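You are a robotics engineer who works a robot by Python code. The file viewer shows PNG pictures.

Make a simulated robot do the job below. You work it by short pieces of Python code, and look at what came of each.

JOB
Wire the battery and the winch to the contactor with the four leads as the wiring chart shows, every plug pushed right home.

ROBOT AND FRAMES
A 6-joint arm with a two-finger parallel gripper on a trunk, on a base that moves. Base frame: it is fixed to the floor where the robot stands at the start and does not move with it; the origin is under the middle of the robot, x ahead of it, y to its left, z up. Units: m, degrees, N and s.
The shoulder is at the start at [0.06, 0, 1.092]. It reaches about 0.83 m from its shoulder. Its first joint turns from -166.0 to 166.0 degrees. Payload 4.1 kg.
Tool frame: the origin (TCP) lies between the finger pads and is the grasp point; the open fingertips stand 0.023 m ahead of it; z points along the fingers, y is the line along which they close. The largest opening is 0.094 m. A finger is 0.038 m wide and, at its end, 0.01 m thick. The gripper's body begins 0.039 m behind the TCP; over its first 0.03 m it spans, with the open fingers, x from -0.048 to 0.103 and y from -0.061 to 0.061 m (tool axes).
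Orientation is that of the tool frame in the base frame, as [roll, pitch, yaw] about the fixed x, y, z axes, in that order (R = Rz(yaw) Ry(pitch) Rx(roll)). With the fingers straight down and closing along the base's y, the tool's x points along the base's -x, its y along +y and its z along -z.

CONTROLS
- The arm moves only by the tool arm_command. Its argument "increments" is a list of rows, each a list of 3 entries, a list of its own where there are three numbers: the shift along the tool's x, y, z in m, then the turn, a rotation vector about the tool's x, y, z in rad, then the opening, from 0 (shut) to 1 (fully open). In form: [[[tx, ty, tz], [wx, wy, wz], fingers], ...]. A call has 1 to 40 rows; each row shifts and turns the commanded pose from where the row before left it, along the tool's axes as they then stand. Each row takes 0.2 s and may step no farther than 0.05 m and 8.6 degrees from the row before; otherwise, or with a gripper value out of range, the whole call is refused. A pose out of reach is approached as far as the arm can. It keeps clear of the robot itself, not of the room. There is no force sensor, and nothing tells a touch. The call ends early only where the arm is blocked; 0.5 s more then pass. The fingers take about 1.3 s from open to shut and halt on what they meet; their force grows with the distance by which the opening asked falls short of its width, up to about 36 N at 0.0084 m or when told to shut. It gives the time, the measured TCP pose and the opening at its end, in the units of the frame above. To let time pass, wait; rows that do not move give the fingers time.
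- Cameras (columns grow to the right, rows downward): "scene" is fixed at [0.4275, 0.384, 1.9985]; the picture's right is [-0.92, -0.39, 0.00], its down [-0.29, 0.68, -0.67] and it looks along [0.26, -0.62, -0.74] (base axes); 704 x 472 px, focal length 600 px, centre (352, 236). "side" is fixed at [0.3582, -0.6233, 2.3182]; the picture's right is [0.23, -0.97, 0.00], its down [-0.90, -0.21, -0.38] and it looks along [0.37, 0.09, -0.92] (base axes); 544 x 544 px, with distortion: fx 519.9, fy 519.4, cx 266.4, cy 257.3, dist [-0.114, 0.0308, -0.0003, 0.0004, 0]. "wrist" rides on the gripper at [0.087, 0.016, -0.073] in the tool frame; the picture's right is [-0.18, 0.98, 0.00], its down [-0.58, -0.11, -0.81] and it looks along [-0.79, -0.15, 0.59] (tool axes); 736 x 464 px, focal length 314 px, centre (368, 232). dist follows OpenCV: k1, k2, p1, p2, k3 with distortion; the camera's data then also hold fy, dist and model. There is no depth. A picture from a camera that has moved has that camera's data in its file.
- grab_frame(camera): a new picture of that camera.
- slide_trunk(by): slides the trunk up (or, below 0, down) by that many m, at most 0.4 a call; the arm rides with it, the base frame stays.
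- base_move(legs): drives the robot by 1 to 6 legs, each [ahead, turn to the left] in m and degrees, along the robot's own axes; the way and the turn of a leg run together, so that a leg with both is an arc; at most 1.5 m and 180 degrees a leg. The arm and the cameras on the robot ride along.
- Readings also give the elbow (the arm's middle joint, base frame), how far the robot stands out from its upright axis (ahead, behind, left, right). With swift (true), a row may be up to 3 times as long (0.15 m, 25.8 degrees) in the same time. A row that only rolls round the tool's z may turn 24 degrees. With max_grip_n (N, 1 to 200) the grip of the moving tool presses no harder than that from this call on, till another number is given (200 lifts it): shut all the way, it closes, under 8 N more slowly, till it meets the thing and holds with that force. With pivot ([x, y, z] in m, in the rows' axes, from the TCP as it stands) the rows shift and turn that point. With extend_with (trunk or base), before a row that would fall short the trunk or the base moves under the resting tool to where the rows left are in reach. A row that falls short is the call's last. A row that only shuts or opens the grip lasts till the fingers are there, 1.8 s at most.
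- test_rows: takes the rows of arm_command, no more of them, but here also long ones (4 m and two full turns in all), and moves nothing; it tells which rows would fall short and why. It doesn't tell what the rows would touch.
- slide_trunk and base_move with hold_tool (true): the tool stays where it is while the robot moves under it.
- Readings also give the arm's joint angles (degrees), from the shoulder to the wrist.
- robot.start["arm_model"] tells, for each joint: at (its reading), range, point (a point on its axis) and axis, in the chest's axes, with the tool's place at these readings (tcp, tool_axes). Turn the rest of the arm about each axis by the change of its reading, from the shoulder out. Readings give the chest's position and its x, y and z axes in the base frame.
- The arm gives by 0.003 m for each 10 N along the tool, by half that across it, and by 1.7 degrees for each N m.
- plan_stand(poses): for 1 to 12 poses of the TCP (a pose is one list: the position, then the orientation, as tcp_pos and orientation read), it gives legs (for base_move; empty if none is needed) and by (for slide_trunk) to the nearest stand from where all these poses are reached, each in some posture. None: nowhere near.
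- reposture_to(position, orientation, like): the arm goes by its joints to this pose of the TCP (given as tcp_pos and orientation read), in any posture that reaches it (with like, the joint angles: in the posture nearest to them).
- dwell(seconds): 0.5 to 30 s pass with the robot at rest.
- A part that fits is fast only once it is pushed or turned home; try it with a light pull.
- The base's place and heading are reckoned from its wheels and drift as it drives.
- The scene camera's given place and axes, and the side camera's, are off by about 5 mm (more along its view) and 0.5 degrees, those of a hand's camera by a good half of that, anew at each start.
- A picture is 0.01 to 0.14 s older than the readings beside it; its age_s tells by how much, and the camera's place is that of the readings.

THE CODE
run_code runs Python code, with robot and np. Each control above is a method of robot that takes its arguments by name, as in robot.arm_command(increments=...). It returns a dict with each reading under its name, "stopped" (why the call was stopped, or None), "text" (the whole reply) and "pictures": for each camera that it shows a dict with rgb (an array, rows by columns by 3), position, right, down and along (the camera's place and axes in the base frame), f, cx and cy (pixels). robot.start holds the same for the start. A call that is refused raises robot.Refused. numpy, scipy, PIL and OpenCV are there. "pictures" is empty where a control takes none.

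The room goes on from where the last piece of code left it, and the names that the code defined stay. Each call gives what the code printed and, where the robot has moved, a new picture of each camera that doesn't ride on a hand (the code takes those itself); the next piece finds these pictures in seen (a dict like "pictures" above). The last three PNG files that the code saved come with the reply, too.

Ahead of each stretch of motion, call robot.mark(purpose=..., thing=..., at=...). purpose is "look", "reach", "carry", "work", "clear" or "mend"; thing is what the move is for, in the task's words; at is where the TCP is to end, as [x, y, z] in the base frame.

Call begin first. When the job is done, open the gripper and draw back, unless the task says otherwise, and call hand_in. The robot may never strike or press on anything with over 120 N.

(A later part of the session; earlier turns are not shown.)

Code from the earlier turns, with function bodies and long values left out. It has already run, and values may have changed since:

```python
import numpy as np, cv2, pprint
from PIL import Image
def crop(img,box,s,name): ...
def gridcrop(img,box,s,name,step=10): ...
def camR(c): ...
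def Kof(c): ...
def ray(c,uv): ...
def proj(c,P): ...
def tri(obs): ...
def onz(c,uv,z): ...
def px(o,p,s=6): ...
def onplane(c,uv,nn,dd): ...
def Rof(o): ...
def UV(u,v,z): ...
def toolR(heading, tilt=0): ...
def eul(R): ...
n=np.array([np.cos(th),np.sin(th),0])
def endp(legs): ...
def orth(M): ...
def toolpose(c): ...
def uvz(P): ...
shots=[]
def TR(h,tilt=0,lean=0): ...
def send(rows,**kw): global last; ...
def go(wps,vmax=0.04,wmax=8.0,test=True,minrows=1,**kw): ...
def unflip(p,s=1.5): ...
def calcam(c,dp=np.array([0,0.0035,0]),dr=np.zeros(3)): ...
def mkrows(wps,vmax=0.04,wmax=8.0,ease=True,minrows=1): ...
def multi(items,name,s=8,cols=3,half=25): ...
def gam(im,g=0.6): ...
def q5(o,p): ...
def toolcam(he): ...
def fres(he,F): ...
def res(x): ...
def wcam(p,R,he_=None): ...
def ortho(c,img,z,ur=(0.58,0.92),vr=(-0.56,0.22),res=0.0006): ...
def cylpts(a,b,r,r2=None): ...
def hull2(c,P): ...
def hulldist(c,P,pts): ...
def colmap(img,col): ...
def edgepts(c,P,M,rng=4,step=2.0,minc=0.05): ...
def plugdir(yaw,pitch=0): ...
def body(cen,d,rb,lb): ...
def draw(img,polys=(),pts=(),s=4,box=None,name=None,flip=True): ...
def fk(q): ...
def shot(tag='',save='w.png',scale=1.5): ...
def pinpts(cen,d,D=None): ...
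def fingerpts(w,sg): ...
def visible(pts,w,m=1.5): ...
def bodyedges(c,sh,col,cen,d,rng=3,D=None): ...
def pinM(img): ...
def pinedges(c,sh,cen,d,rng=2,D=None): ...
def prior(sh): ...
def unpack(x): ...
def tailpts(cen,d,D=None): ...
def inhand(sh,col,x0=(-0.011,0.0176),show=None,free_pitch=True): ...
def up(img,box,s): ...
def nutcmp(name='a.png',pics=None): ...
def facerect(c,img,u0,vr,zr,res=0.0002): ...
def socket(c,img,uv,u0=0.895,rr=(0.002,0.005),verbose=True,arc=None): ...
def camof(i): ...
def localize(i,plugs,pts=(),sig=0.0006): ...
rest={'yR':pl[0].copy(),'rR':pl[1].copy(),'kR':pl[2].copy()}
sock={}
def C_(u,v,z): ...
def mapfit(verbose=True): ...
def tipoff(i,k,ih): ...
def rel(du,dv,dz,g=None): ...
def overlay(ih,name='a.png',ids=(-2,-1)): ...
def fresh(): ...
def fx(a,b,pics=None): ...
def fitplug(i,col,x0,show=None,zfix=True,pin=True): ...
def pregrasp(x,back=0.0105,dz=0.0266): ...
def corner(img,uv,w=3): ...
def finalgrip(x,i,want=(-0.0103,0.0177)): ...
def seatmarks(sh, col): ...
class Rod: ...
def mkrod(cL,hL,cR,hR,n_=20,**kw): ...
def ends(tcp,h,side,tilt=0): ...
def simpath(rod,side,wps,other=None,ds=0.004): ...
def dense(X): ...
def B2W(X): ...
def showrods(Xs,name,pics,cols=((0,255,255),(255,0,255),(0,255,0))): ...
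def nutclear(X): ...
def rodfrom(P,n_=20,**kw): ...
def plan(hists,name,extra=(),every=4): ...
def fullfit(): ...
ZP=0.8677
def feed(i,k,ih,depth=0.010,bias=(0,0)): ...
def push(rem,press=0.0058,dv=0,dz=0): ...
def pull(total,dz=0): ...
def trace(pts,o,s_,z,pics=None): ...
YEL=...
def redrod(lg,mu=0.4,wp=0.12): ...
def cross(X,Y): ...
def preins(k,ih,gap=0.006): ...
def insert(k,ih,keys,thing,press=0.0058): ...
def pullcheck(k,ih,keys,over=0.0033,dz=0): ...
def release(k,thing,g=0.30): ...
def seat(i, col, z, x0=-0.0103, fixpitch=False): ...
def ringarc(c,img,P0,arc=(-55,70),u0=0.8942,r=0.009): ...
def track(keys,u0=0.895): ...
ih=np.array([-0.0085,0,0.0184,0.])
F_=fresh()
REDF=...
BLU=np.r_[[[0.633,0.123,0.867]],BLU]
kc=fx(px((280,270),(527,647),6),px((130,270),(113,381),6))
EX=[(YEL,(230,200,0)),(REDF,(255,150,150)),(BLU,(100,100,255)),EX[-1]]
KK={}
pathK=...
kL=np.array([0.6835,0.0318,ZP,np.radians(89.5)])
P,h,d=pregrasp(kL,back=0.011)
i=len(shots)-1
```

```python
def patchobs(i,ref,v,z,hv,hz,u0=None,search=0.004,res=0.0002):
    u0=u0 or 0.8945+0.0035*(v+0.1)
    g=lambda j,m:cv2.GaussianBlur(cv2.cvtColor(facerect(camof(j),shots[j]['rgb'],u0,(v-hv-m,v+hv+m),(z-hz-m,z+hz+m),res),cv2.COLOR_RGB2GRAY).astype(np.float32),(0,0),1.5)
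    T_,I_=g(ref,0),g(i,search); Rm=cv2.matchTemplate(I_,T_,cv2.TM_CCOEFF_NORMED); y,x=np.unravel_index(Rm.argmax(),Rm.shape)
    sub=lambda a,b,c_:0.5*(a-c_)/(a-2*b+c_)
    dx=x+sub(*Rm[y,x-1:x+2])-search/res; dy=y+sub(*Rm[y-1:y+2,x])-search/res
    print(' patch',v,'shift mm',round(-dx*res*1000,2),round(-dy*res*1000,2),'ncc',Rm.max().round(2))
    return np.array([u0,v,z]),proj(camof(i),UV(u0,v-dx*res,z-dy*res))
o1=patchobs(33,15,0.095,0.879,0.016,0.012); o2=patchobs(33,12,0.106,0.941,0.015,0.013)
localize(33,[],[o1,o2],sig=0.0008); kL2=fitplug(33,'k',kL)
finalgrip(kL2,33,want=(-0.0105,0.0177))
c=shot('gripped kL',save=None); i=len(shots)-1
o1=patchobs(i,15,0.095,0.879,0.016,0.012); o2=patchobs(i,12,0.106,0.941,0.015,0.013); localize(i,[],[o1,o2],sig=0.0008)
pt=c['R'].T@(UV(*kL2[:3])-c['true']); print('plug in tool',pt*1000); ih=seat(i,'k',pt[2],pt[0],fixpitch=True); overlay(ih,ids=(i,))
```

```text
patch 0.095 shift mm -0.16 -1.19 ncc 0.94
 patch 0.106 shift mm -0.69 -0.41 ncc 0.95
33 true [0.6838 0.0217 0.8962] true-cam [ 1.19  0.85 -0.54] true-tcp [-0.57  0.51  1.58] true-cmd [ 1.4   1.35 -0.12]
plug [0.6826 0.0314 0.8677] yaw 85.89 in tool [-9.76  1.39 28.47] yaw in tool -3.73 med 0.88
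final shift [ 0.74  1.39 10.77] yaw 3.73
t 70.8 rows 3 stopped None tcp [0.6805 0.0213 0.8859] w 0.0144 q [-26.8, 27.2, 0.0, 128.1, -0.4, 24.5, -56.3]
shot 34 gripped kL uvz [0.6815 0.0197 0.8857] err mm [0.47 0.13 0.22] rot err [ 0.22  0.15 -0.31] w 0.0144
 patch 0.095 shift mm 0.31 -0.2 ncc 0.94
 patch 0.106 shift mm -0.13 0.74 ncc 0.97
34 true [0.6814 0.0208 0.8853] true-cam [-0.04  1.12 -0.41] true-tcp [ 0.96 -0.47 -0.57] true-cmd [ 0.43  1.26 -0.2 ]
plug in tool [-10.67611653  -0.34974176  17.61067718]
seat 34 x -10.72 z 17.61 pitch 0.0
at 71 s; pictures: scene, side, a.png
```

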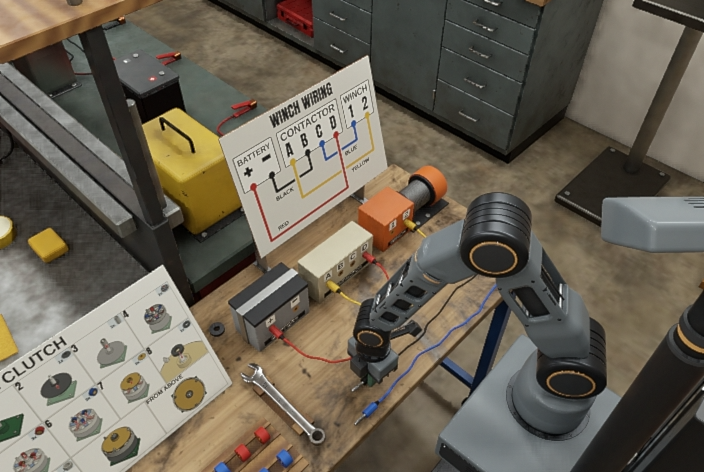

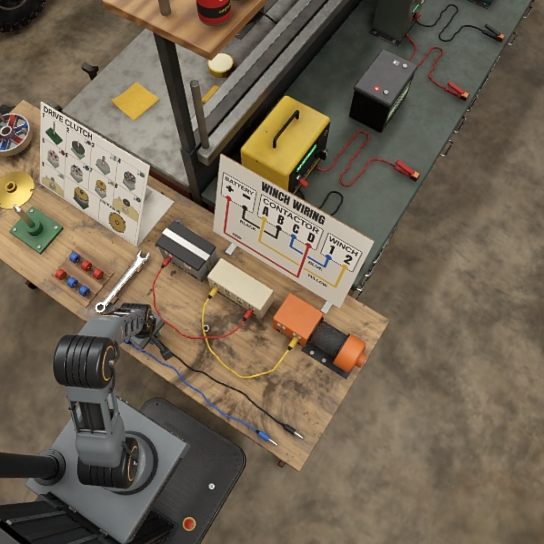

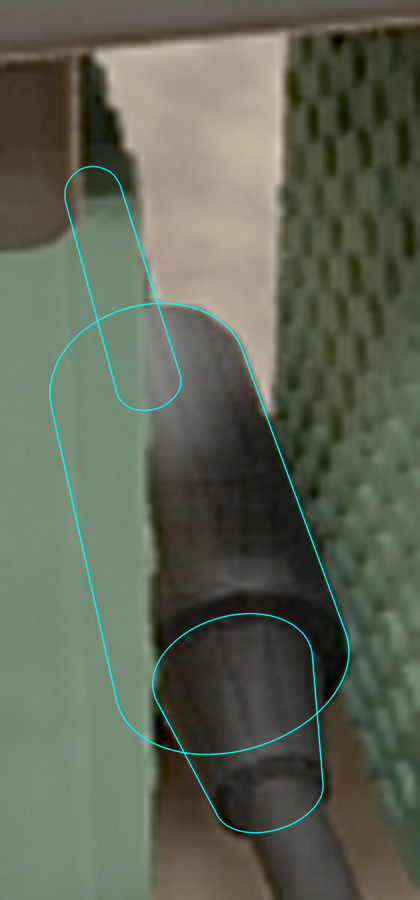

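```python
P=preins('-',ih); DC=np.array([-0.0003,0.0003,-0.0012])
robot.mark(purpose='carry',thing='black lead, plug for battery −',at=UV(*P).round(3).tolist())
go([(C_(0.69,0.019,0.92),TR(77),0),(C_(0.74,0.022,0.96),TR(42),0),(C_(0.80,0.032,0.953),TR(10),0),(C_(*(P+[-0.012,0,0.003])),TR(2),0),(C_(*P),TR(0.1),0)],vmax=0.03)
c=shot('before -'); i=len(shots)-1; overlay(ih)
track(['-~','B','C']); SK=mapfit(); e=tipoff(i,'-',ih)
print('direct',(1000*(uvz(shots[i]['true']+shots[i]['R']@[ih[0]-0.0447,0,ih[2]])-uvz(onplane(camof(i),sock[i,'-'],n,SK['-'][0])))).round(2))
```

```text
test: every row is in reach
t 73.9 rows 13 stopped None tcp [0.8338 0.0371 0.9331] w 0.0144 q [-19.8, 38.3, 0.0, 94.8, 0.1, 46.8, 22.1]
shot 35 before - uvz [0.8322 0.0381 0.9348] err mm [-1.21  2.14  0.92] rot err [-0.22 -0.   -0.02] w 0.0144
 ring [0.8942 0.0362 0.9148] rms 0.09 mean 0.02 25
 socket [ 0.895  -0.1053  0.9136] r 3.61 rms 0.11
 socket [ 0.895  -0.1459  0.9134] r 3.58 rms 0.12
{'+': [0.8948, 0.1063, 0.915], '-': [0.8945, 0.0362, 0.915], '1': [0.8934, -0.2837, 0.915], '2': [0.8932, -0.3336, 0.915], 'A': [0.8942, -0.0638, 0.915], 'B': [0.894, -0.1038, 0.915], 'C': [0.8939, -0.1438, 0.915], 'D': [0.8937, -0.1837, 0.915]} slope deg 0.2 max res 4.0
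31 [0.8725 0.1059 0.9334] true-prior [-0.01 -0.19  0.18] true-cmd [-5.14 -0.3  -0.92]
32 [0.8717 0.106  0.933 ] true-prior [-0.21 -0.39  0.13] true-cmd [ 2.55 -0.26 -1.35]
35 [0.8333 0.0377 0.9344] true-prior [0.26 0.07 0.49] true-cmd [-0.12  1.71  0.58]
tip-socket mm [-5.83  1.6   1.81] front-socket [-35.53   1.54   1.81] dir deg [0.12 0.  ]
direct [-5.83  1.58  1.55]
at 74 s; pictures: scene, side, w.png, a.png
```

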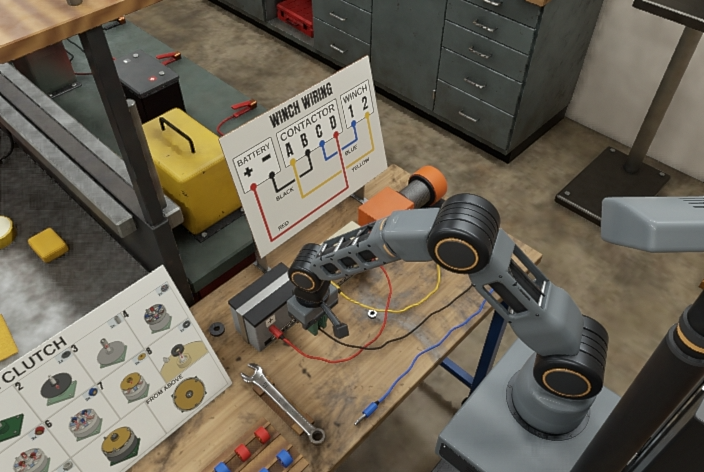

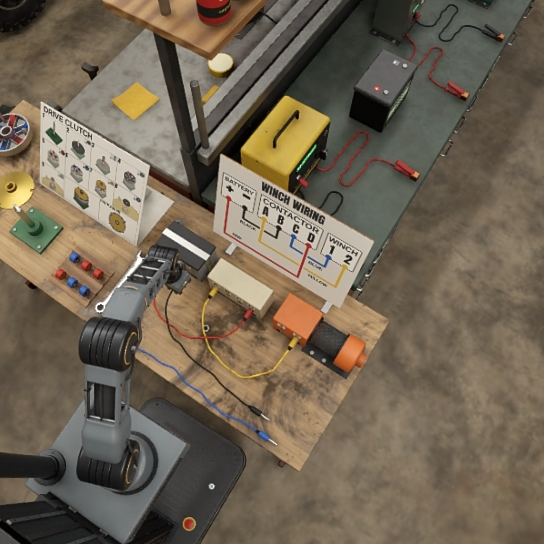

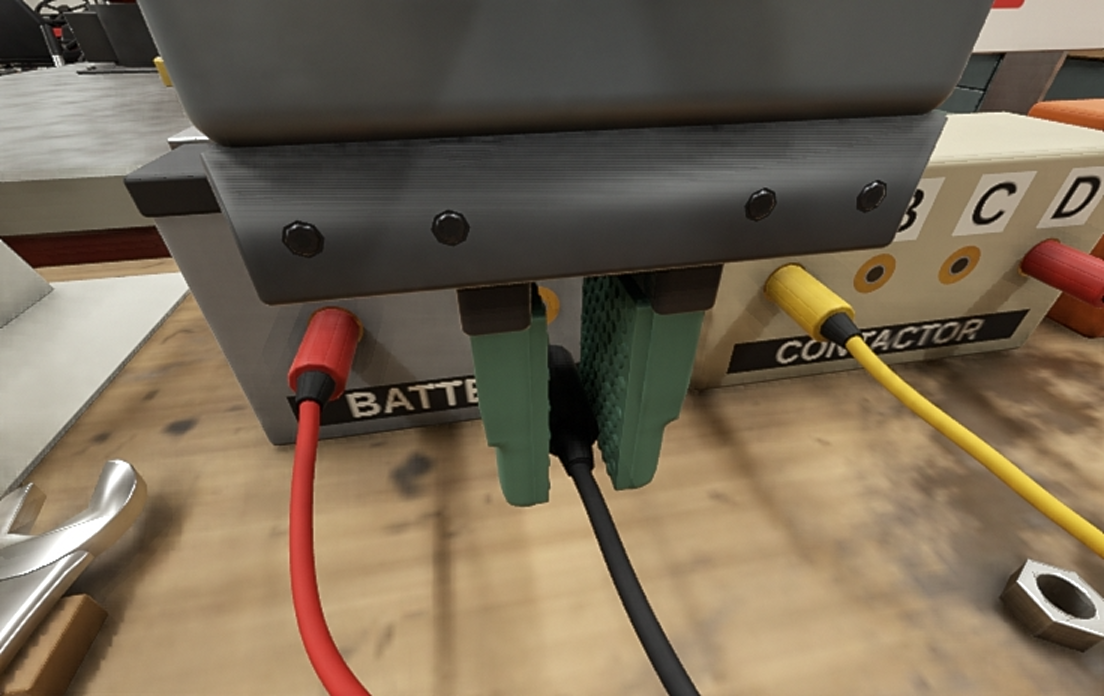

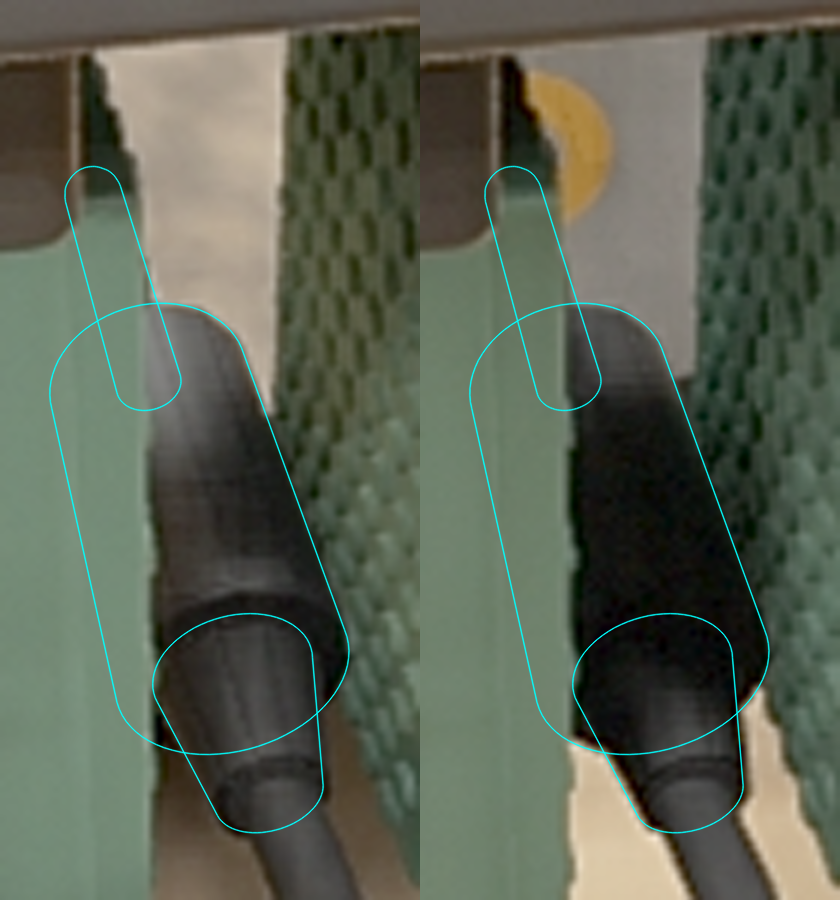

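```python
_feed=feed; BIAS=(0.0005,0.0003)
def feed(i,k,ih): return _feed(i,k,ih,bias=BIAS)
insert('-',ih,['B','C'],'black plug into battery socket −')
overlay(ih,ids=(-3,-2,-1))
```

```text
t 75.3 rows 5 stopped None tcp [0.8492 0.0358 0.9316] w 0.0144 q [-19.0, 40.7, 0.0, 90.7, 0.1, 48.6, 21.4]
shot 36 in - uvz [0.8488 0.0356 0.9326] err mm [-0.39  0.76  0.25] rot err [-0.02  0.15  0.08] w 0.0144
 socket [ 0.895  -0.1051  0.9143] r 3.6 rms 0.1
 socket [ 0.895  -0.1454  0.9143] r 3.58 rms 0.12
tip-socket mm [ 9.84 -0.45 -0.6 ] front-socket [-19.86  -0.47  -0.53] dir deg [ 0.02 -0.15]
lag change mm -0.11926601350174511
t 76.8 rows 7 stopped None tcp [0.8703 0.0356 0.9316] w 0.0144 q [-18.0, 44.1, 0.0, 84.6, 0.1, 51.6, 20.4]
shot 37 home - uvz [0.8692 0.0363 0.9328] err mm [-5.7   1.02  0.13] rot err [0.06 0.24 0.1 ] w 0.0144
 socket [ 0.895  -0.1055  0.914 ] r 3.62 rms 0.11
 socket [ 0.895  -0.1459  0.9139] r 3.61 rms 0.12
tip-socket mm [30.61 -0.17 -0.5 ] front-socket [ 0.91 -0.16 -0.38] dir deg [-0.   -0.24]
true-cmd [-5.11  0.78 -0.29]
at 77 s; pictures: scene, side, w.png, a.png
```

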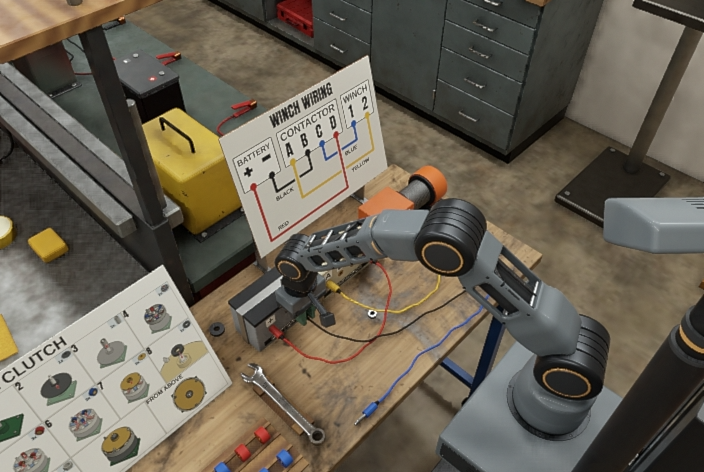

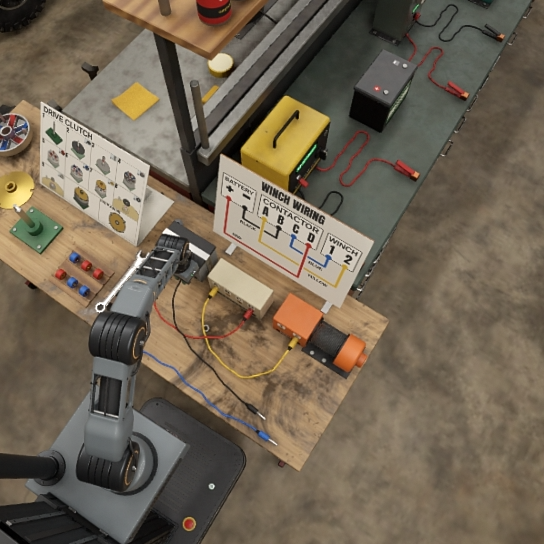

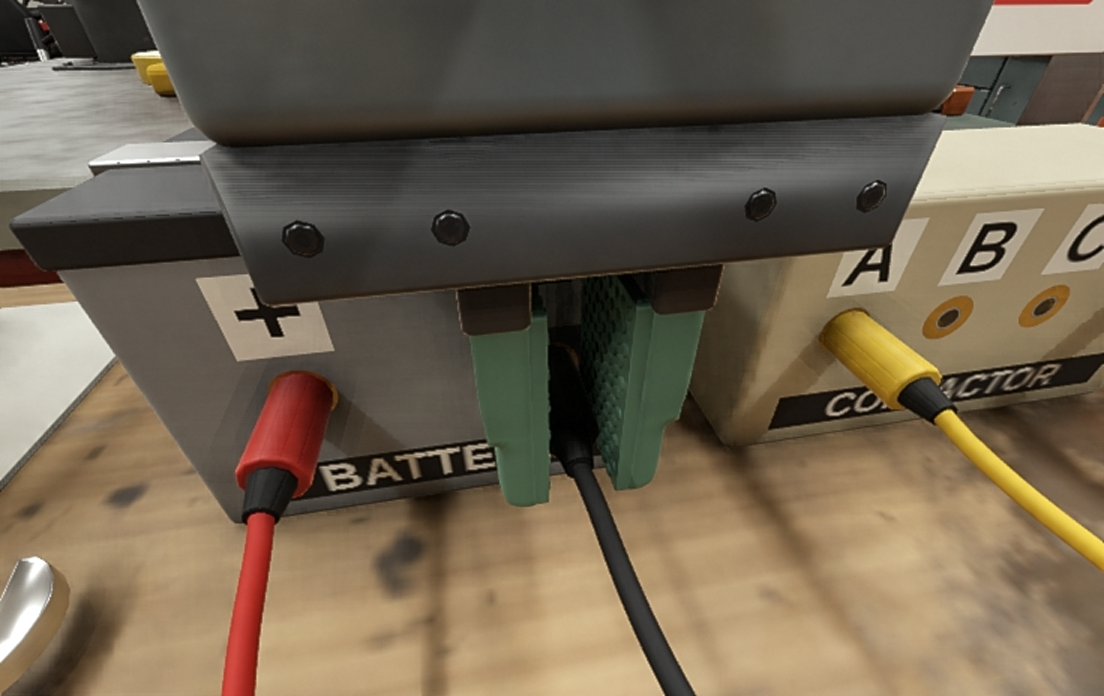

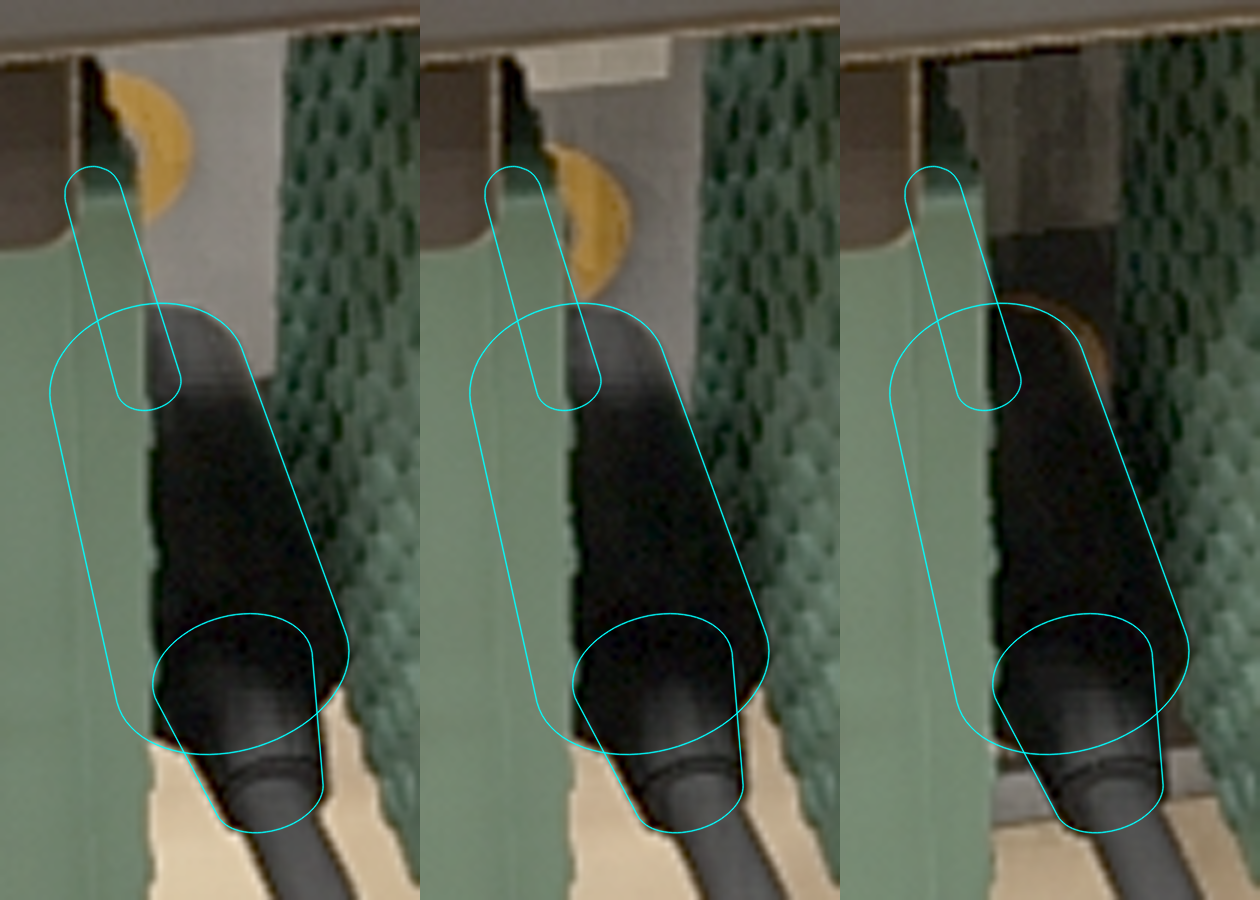

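```python
pullcheck('-',ih,['B','C'])
F_=fresh(); gridcrop(F_['side']['rgb'],(130,270,320,460),6,'b.png')
```

```text
t 77.7 rows 4 stopped None tcp [0.8702 0.0354 0.9311] w 0.0144 q [-18.2, 43.4, 0.0, 85.9, 0.0, 50.3, 20.5]
shot 38 pull - uvz [0.8691 0.0356 0.9333] err mm [2.6  0.33 0.66] rot err [-0.3  -0.44 -0.01] w 0.0144
 socket [ 0.895  -0.1055  0.9142] r 3.63 rms 0.1
 socket [ 0.895  -0.1459  0.9141] r 3.63 rms 0.12
tip-socket mm [30.63 -0.29  0.04] front-socket [ 0.93 -0.35 -0.18] dir deg [0.11 0.44]
true-cmd [ 3.11  0.41 -0.4 ]
at 78 s; pictures: scene, side, a.png, b.png
```

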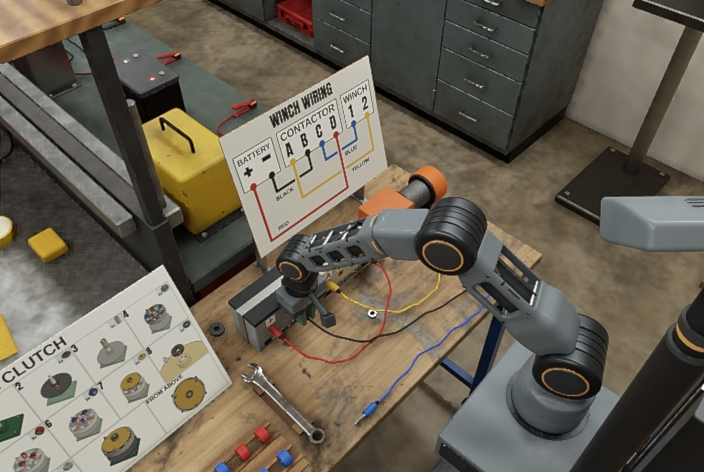

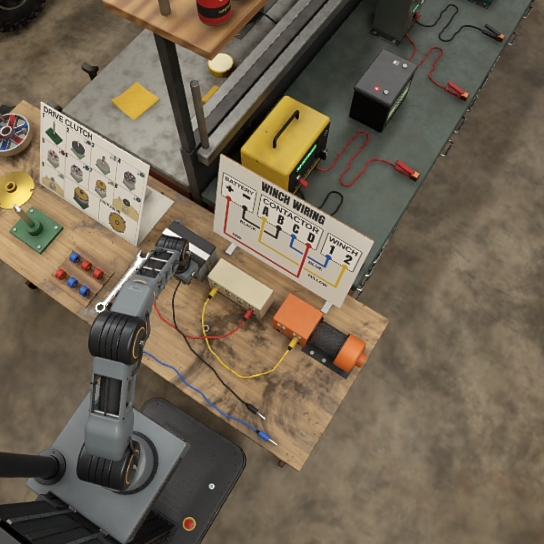

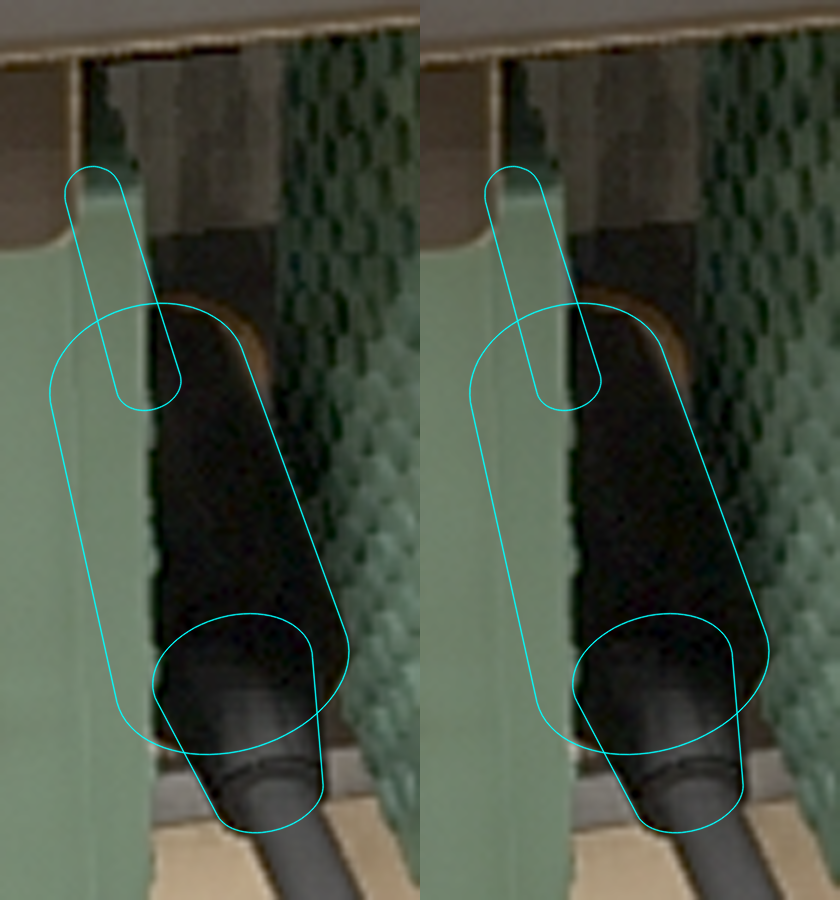

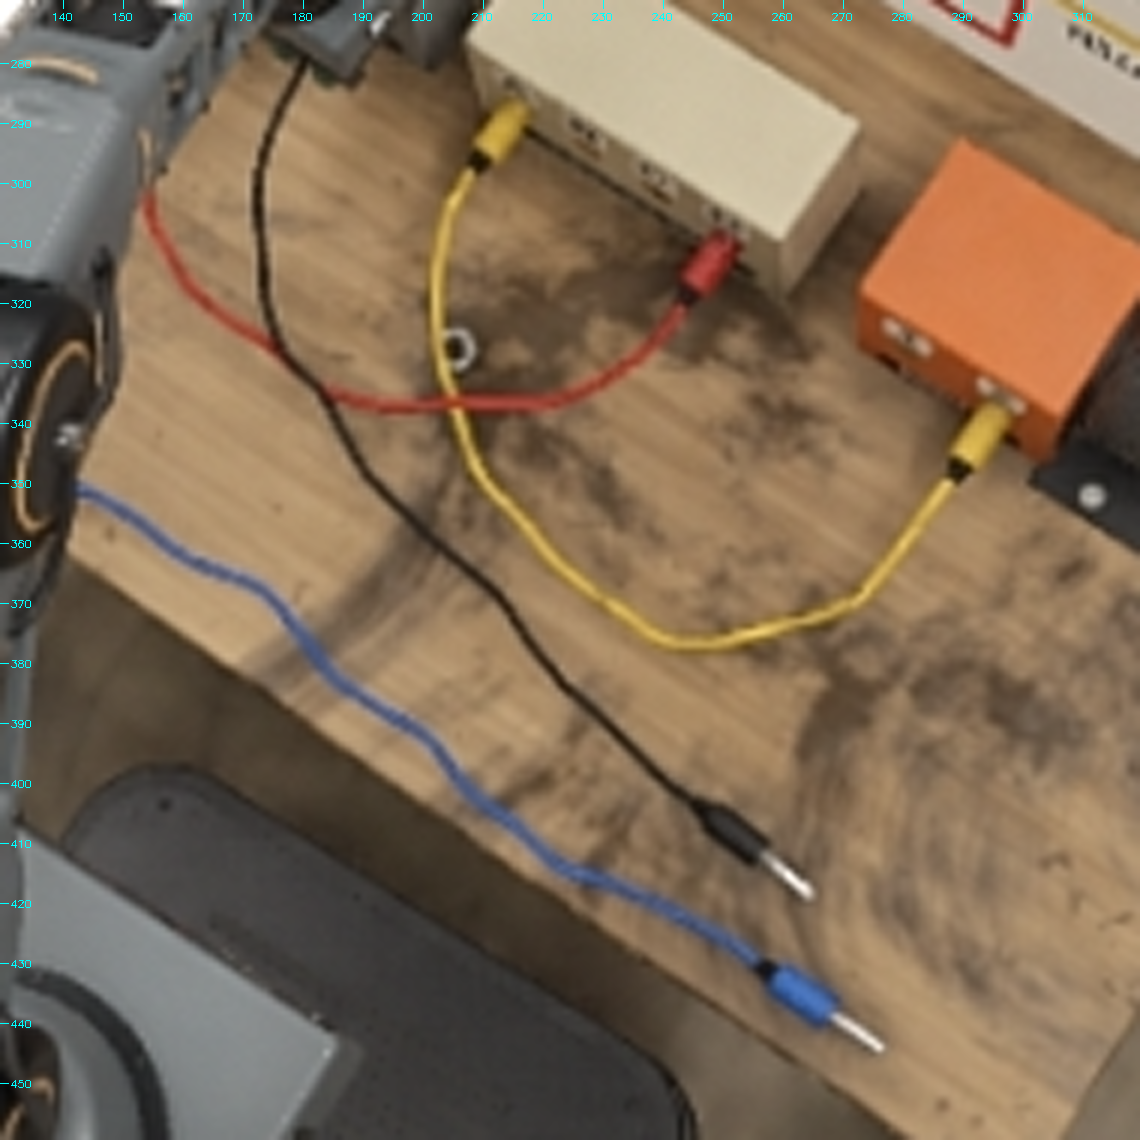

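```python
kk=trace([(735,832),(812,895)],(130,270),6,ZP); bb=trace([(803,996),(884,1049)],(130,270),6,ZP); off=rest['bR'][:3]-bb[0]; print(kk,bb,off)
kR=np.array([*(kk[0]+off),np.arctan2(*(kk[1]-kk[0])[[1,0]])]); kR[2]=ZP; print(kR,np.degrees(kR[3]))
KB=trace([(280,115),(258,190),(265,300),(320,390),(375,485),(495,590),(560,680)],(130,270),6,[0.91,0.902,0.888,0.874,0.866,0.863,0.863])
d=uvz(plugdir(kR[3])); K0=[[0.8945,0.036,0.915],[0.8545,0.036,0.915]]+list(KB)+[kR[:3]-0.025*d,kR[:3]+0.015*d]
P=preins('B',[-0.0103,0,0.0177]); G=kR[:3]-0.0103*d+[0,0,0.0177]; hk=np.degrees(kR[3])
pathKR=[(*G,hk),(G[0]+0.012,G[1]+0.006,0.925,hk+8),(0.745,-0.275,0.985,-62),(0.805,-0.185,1.0,-32),(0.826,-0.118,0.96,-8),(*(P+[-0.006,-0.001,0.005]),-1),(*P,0),(0.869,-0.104,0.933,0)]
for lg,nm in ((0.085,'a.png'),(0.11,'b.png')):
    rod=rodfrom(K0,lg=lg,mu=0.4,wp=0.12); oth={0:rod.X[0].copy(),1:rod.X[1].copy()}; print('len',rod.l[1:-1].sum())
    h_=simpath(rod,'R',pathKR,oth); KK[lg]=rod
    print(lg,min(nutclear(X) for X in h_),min(X[:,0].min() for X in h_),rod.X[:,0].min(),[cross(X,REDF)+cross(X,YEL) for X in h_[::10]],cross(rod.X,REDF),cross(rod.X,YEL)); plan([h_],nm,EX,every=6)
```

```text
[[ 0.67095584 -0.33535368  0.8677    ]
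 [ 0.66689257 -0.37991297  0.8677    ]] [[ 0.6277832  -0.40095853  0.8677    ]
 [ 0.62849586 -0.44362936  0.8677    ]] [1.56262743e-03 3.79272720e-04 4.64823654e-06]
[ 0.67251847 -0.33497441  0.8677     -1.66173272] -95.21027174437118
len 0.43417056302232554
0.085 0.01777988360834843 0.6668649344678473 0.6842154213202309 [[(-0.05, -4)], [(-0.05, -5)], [(-0.05, -5)], [(-0.04, -4)], [(-0.03, -2), (-0.22, 95)], [(-0.02, 0), (-0.19, 92)], [(-0.01, 2), (-0.16, 89)], [(0.0, 4), (-0.14, 77), (-0.14, 76)], [(0.02, 8), (0.02, 7), (-0.12, 50), (-0.12, 51)], [(0.03, 9), (-0.11, 18), (-0.11, 19)], [(0.04, 9), (-0.1, 0), (-0.1, 1), (-0.1, 0)]] [(0.04, 9), (-0.1, 0), (-0.1, 1)] [(-0.1, 0)]
len 0.43417056302232554
0.11 0.02309694844372761 0.6653714587882539 0.6851546537312192 [[(-0.05, 1)], [(-0.05, 0)], [(-0.04, -1)], [(-0.03, 1)], [(-0.02, 2), (-0.21, 96)], [(-0.0, 3), (-0.18, 92), (-0.18, 95)], [(0.01, 4), (-0.16, 91)], [(0.02, 8), (0.02, 7), (-0.14, 77), (-0.13, 80)], [(0.03, 9), (-0.12, 53), (-0.12, 54)], [(0.04, 15), (-0.11, 22), (-0.11, 21)], [(0.04, 14), (-0.1, 7), (-0.11, 6)]] [(0.04, 14), (-0.1, 7)] [(-0.11, 6)]
at 78 s; pictures: a.png, b.png
```

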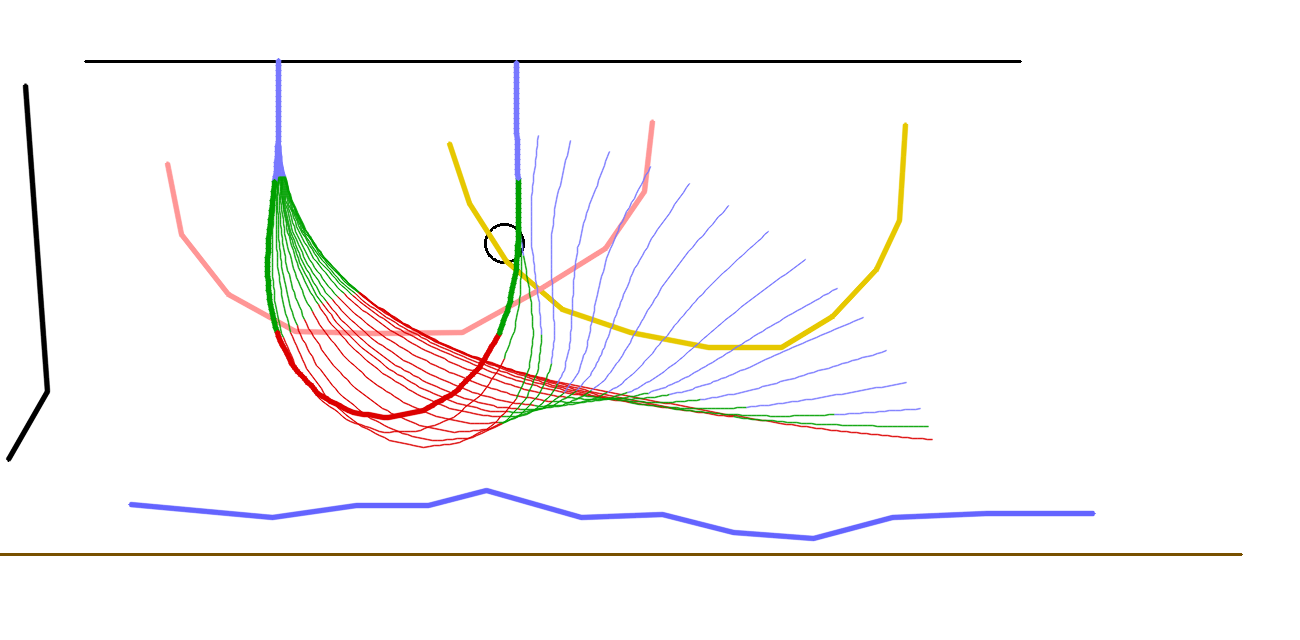

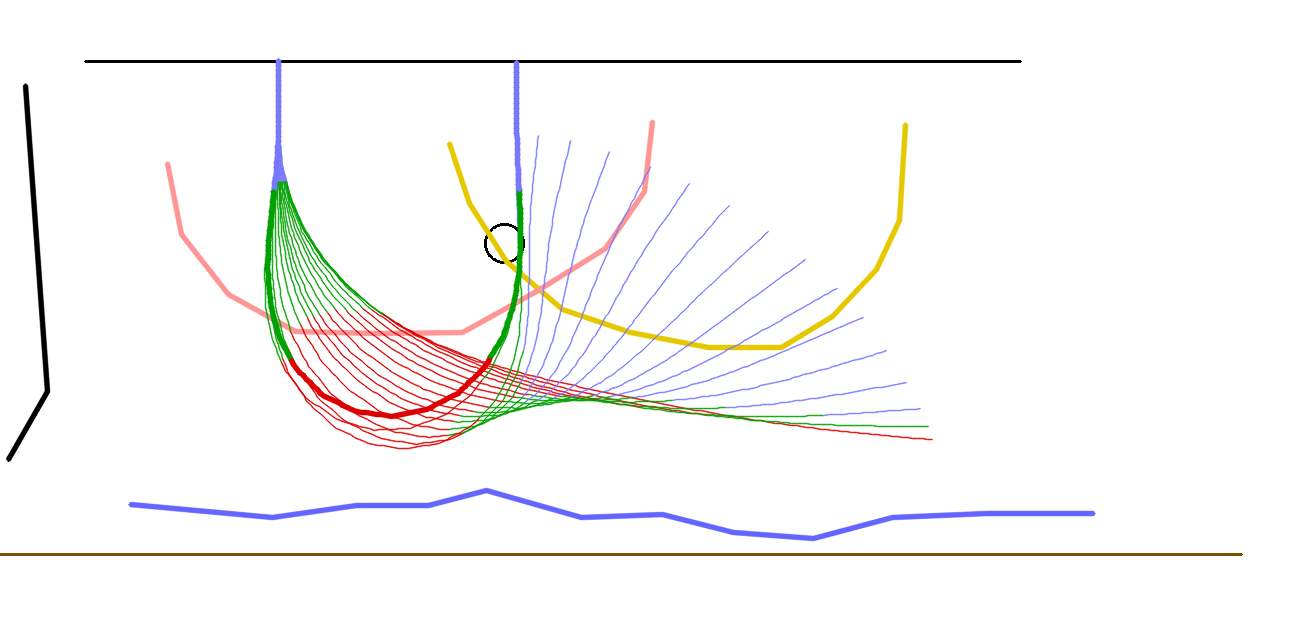

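```python
release('-','black plug in battery socket −')
P,h,d=pregrasp(kR,back=0.011)
robot.mark(purpose='reach',thing='black lead, right plug',at=UV(*(P-[0,0,0.009])).round(3).tolist())
DC=np.array([0.0005,0.001,-0.0012])
go([(C_(0.862,0.034,0.966),TR(0),0.30),(C_(0.79,-0.09,0.99),TR(-35),0.42),(C_(*(P-0.025*d+[0.006,0,0.06])),TR(h+6),0.42),(C_(*(P+[0,0,0.018])),TR(h),0.42),(C_(*P),TR(h),0.42)],vmax=0.045)
c=shot('round kR'); i=len(shots)-1
localize(i,[('b',rest['bR'])]); kR2=fitplug(i,'k',kR,'a.png')
```

```text
t 78.6 rows 2 stopped None tcp [0.8679 0.0371 0.9312] w 0.0284 q [-18.3, 43.6, 0.0, 85.6, -0.2, 50.9, 20.8]
test: every row is in reach
t 82.1 rows 15 stopped None tcp [ 0.6747 -0.3251  0.8935] w 0.0391 q [33.1, 25.2, 0.0, 129.0, 0.1, 25.8, 64.5]
shot 39 round kR uvz [ 0.6749 -0.325   0.8961] err mm [1.88 0.04 0.61] rot err [ 0.02  0.   -0.06] w 0.0391
39 true [ 0.6734 -0.3252  0.8953] true-cam [-1.44 -0.21 -0.85] true-tcp [-1.25 -0.08  1.77] true-cmd [ 0.43 -0.18 -0.23]
plug [ 0.6713 -0.3363  0.8677] yaw -94.15 in tool [-11.21  -1.09  27.57] yaw in tool 1.0 med 0.44
at 82 s; pictures: scene, side, w.png, a.png
```

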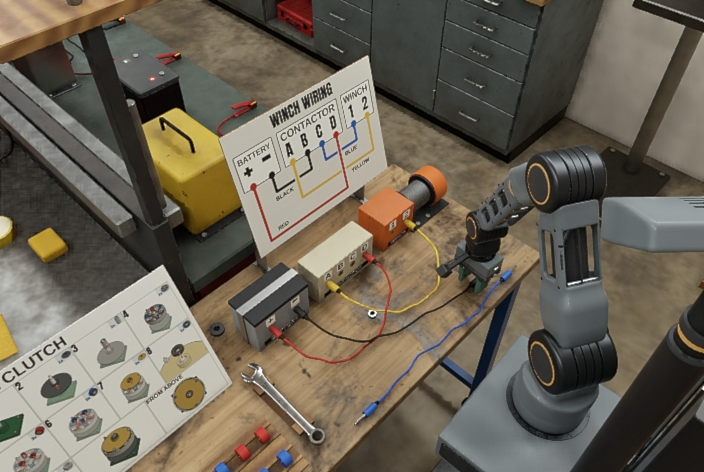

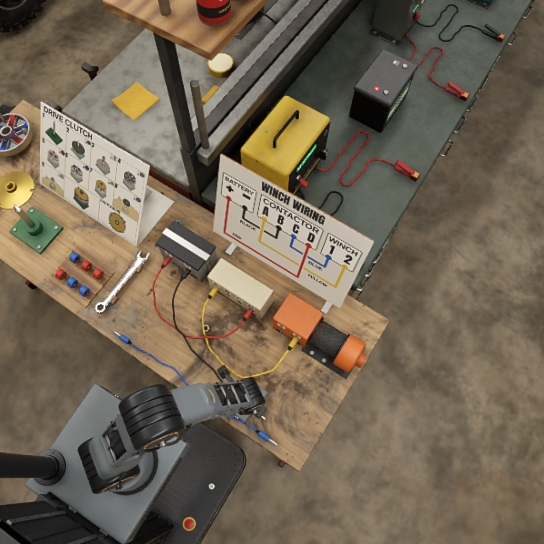

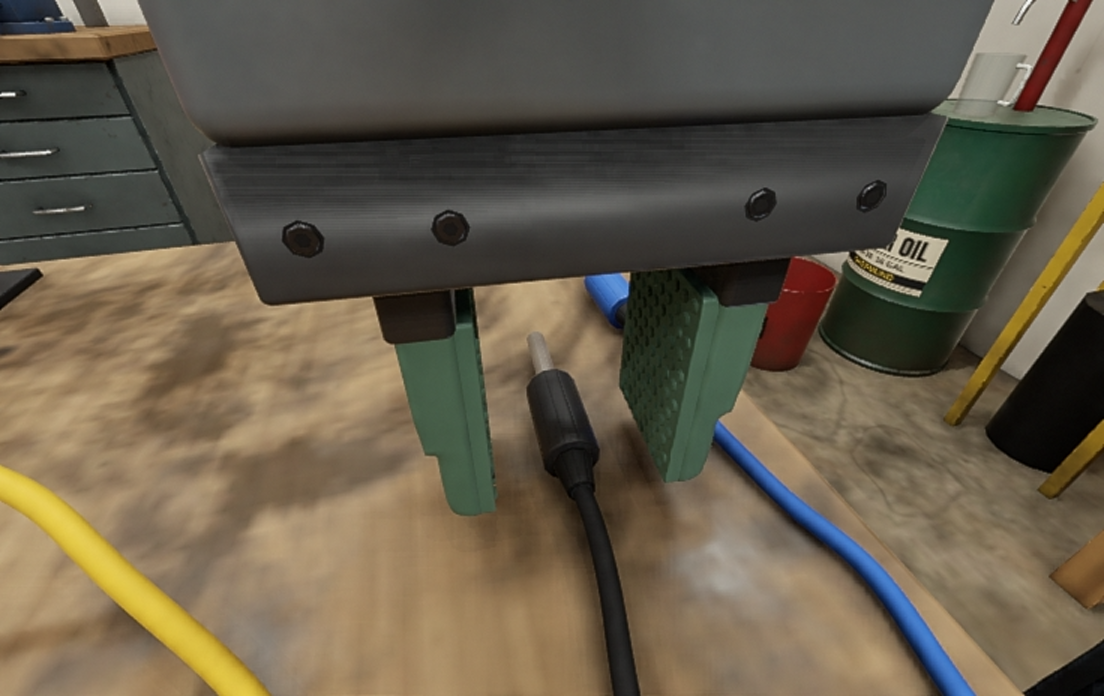

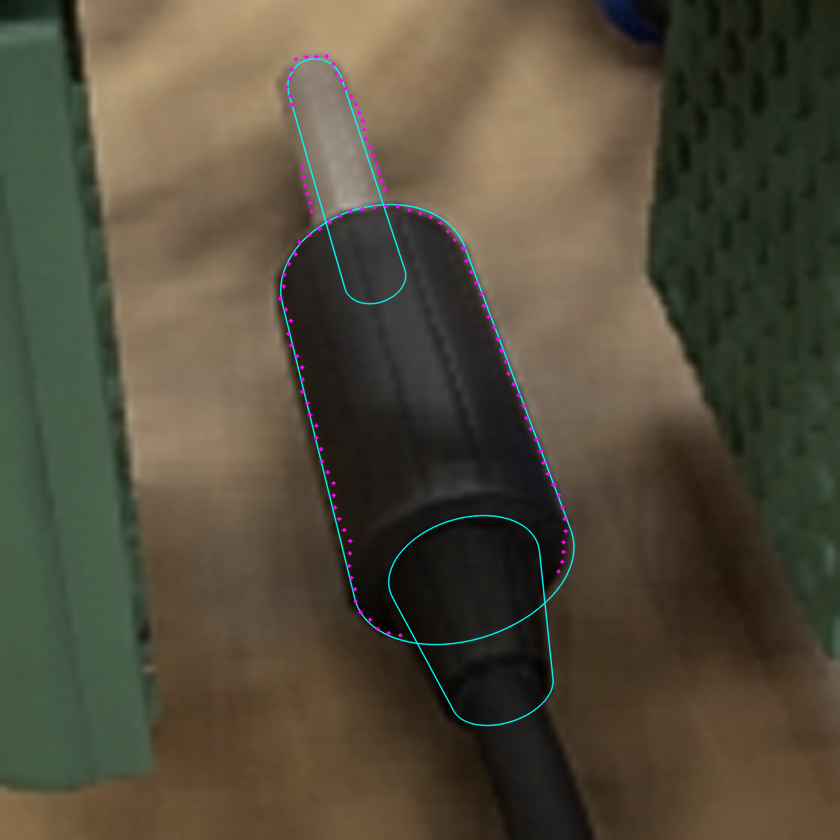

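```python
finalgrip(kR2,39,want=(-0.0105,0.0177))
c=shot('gripped kR',save=None); i=len(shots)-1
pt=c['R'].T@(UV(*kR2[:3])-prior(c)); print('plug in tool',pt*1000); ih=seat(i,'k',pt[2],pt[0],fixpitch=True); overlay(ih,ids=(34,i))
def tablelocal(i,ref,pts,h=0.012,search=0.004,res=0.00025):
    out=[]
    for u,v in pts:
        g=lambda j,m:cv2.GaussianBlur(cv2.cvtColor(ortho(camof(j),shots[j]['rgb'],ZP-0.0075,(u-h-m,u+h+m),(v-h-m,v+h+m),res)[0],cv2.COLOR_RGB2GRAY).astype(np.float32),(0,0),2)
        Rm=cv2.matchTemplate(g(i,search),g(ref,0),cv2.TM_CCOEFF_NORMED); y,x=np.unravel_index(Rm.argmax(),Rm.shape); print(u,v,(search/res-y)*res*1000,(search/res-x)*res*1000,Rm.max().round(2))
Image.fromarray(np.hstack([ortho(camof(j),shots[j]['rgb'],0.8602,(0.6,0.88),(-0.52,-0.25),0.0005)[0] for j in (1,39,i)])).save('b.png')
```

```text
final shift [-0.71 -1.09  9.87] yaw -1.0
t 83.6 rows 3 stopped None tcp [ 0.6715 -0.3259  0.885 ] w 0.0141 q [33.3, 26.9, 0.0, 129.2, 0.1, 24.1, 63.2]
shot 40 gripped kR uvz [ 0.6724 -0.3255  0.8844] err mm [ 0.48  0.13 -1.2 ] rot err [ 0.01  0.05 -0.02] w 0.0141
plug in tool [-10.59638669   0.21762917  17.00970664]
seat 40 x -10.88 z 17.01 pitch 0.0
at 84 s; pictures: scene, side, a.png, b.png
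```

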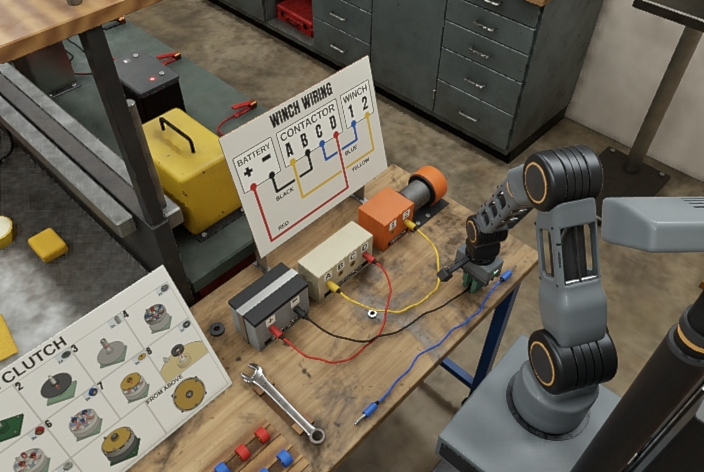

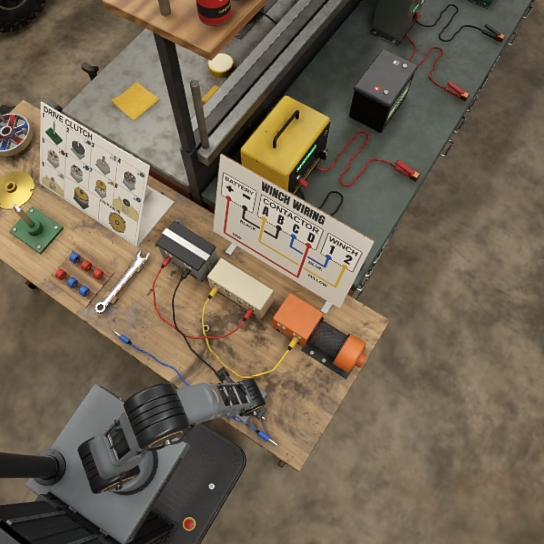

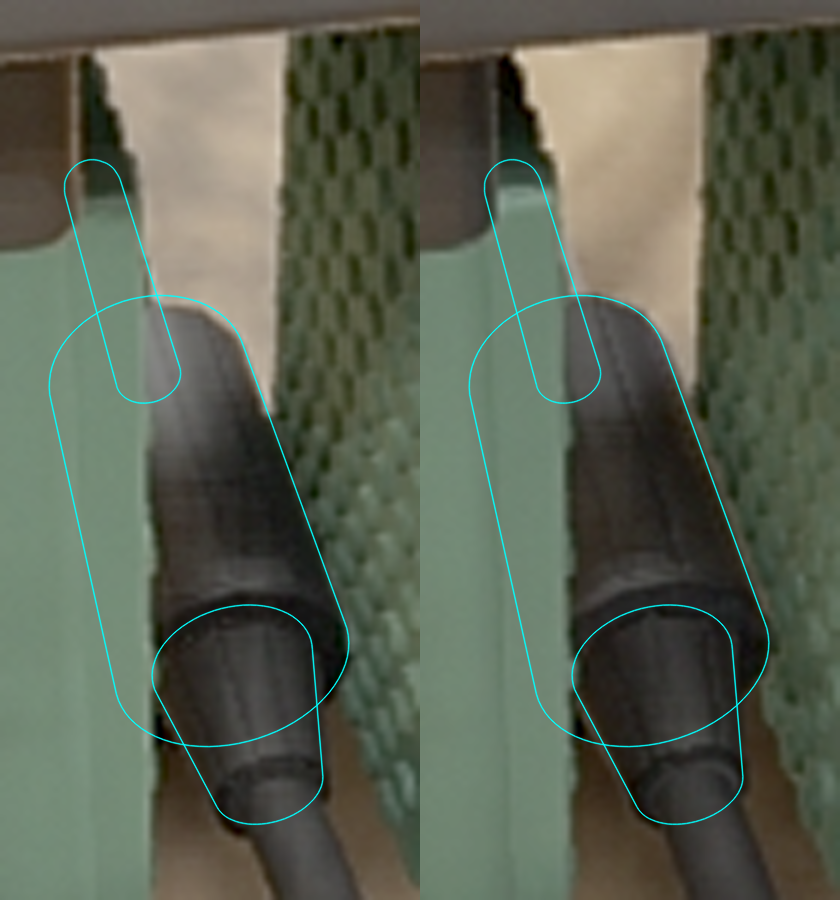

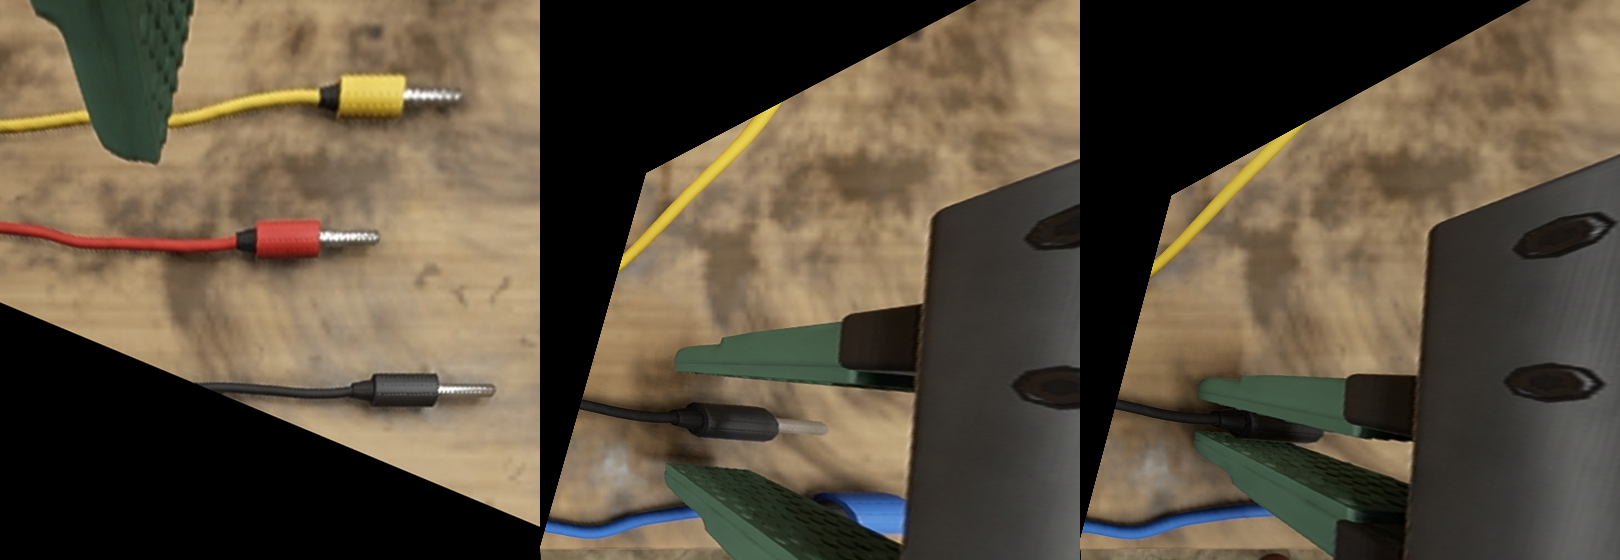

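```python
ih=np.array([-0.0107,0,0.0169,0.]); P=preins('B',ih); DC=np.array([0.0005,-0.0003,-0.0012])
robot.mark(purpose='carry',thing='black lead, plug for contactor B',at=UV(*P).round(3).tolist())
go([(C_(0.684,-0.319,0.925),TR(-86),0),(C_(0.745,-0.275,0.985),TR(-62),0),(C_(0.805,-0.185,1.0),TR(-32),0),(C_(0.822,-0.118,0.96),TR(-8),0),(C_(*(P+[-0.007,-0.001,0.005])),TR(-1),0),(C_(*P),TR(0.1),0)],vmax=0.033)
c=shot('before B'); i=len(shots)-1; overlay(ih)
track(['B~']); SK=mapfit(); e=tipoff(i,'B',ih)
Image.fromarray(np.vstack([facerect(camof(j),shots[j]['rgb'],0.8945,(-0.31,0.06),(0.85,0.95),0.00028) for j in (12,i)])).save('b.png')
```

```text
test: every row is in reach
t 86.9 rows 14 stopped None tcp [ 0.8309 -0.1043  0.9304] w 0.0142 q [-3.4, 33.8, 0.0, 103.8, -0.3, 42.5, 6.1]
shot 41 before B uvz [ 0.8319 -0.1034  0.9304] err mm [-0.24  0.09 -2.74] rot err [ 0.13 -0.    0.14] w 0.0142
 ring [ 0.8942 -0.1044  0.9147] rms 0.48 mean -0.18 25
{'+': [0.8947, 0.1063, 0.915], '-': [0.8945, 0.0362, 0.915], '1': [0.8934, -0.2837, 0.915], '2': [0.8932, -0.3337, 0.915], 'A': [0.8941, -0.0639, 0.915], 'B': [0.894, -0.1039, 0.915], 'C': [0.8939, -0.1439, 0.915], 'D': [0.8937, -0.1838, 0.915]} slope deg 0.2 max res 4.0
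37 [0.8697 0.036  0.9323] true-prior [-0.    0.1   0.16] true-cmd [-5.13  0.74 -0.29]
38 [0.8696 0.0357 0.9322] true-prior [-0.06  0.18  0.04] true-cmd [ 3.1   0.39 -0.4 ]
41 [ 0.8315 -0.1034  0.9305] true-prior [0.1  0.44 0.08] true-cmd [-0.63  0.1  -2.64]
tip-socket mm [-7.12  0.35 -1.44] front-socket [-36.82   0.37  -1.44] dir deg [-0.04  0.  ]
at 87 s; pictures: scene, side, w.png, a.png, b.png
```

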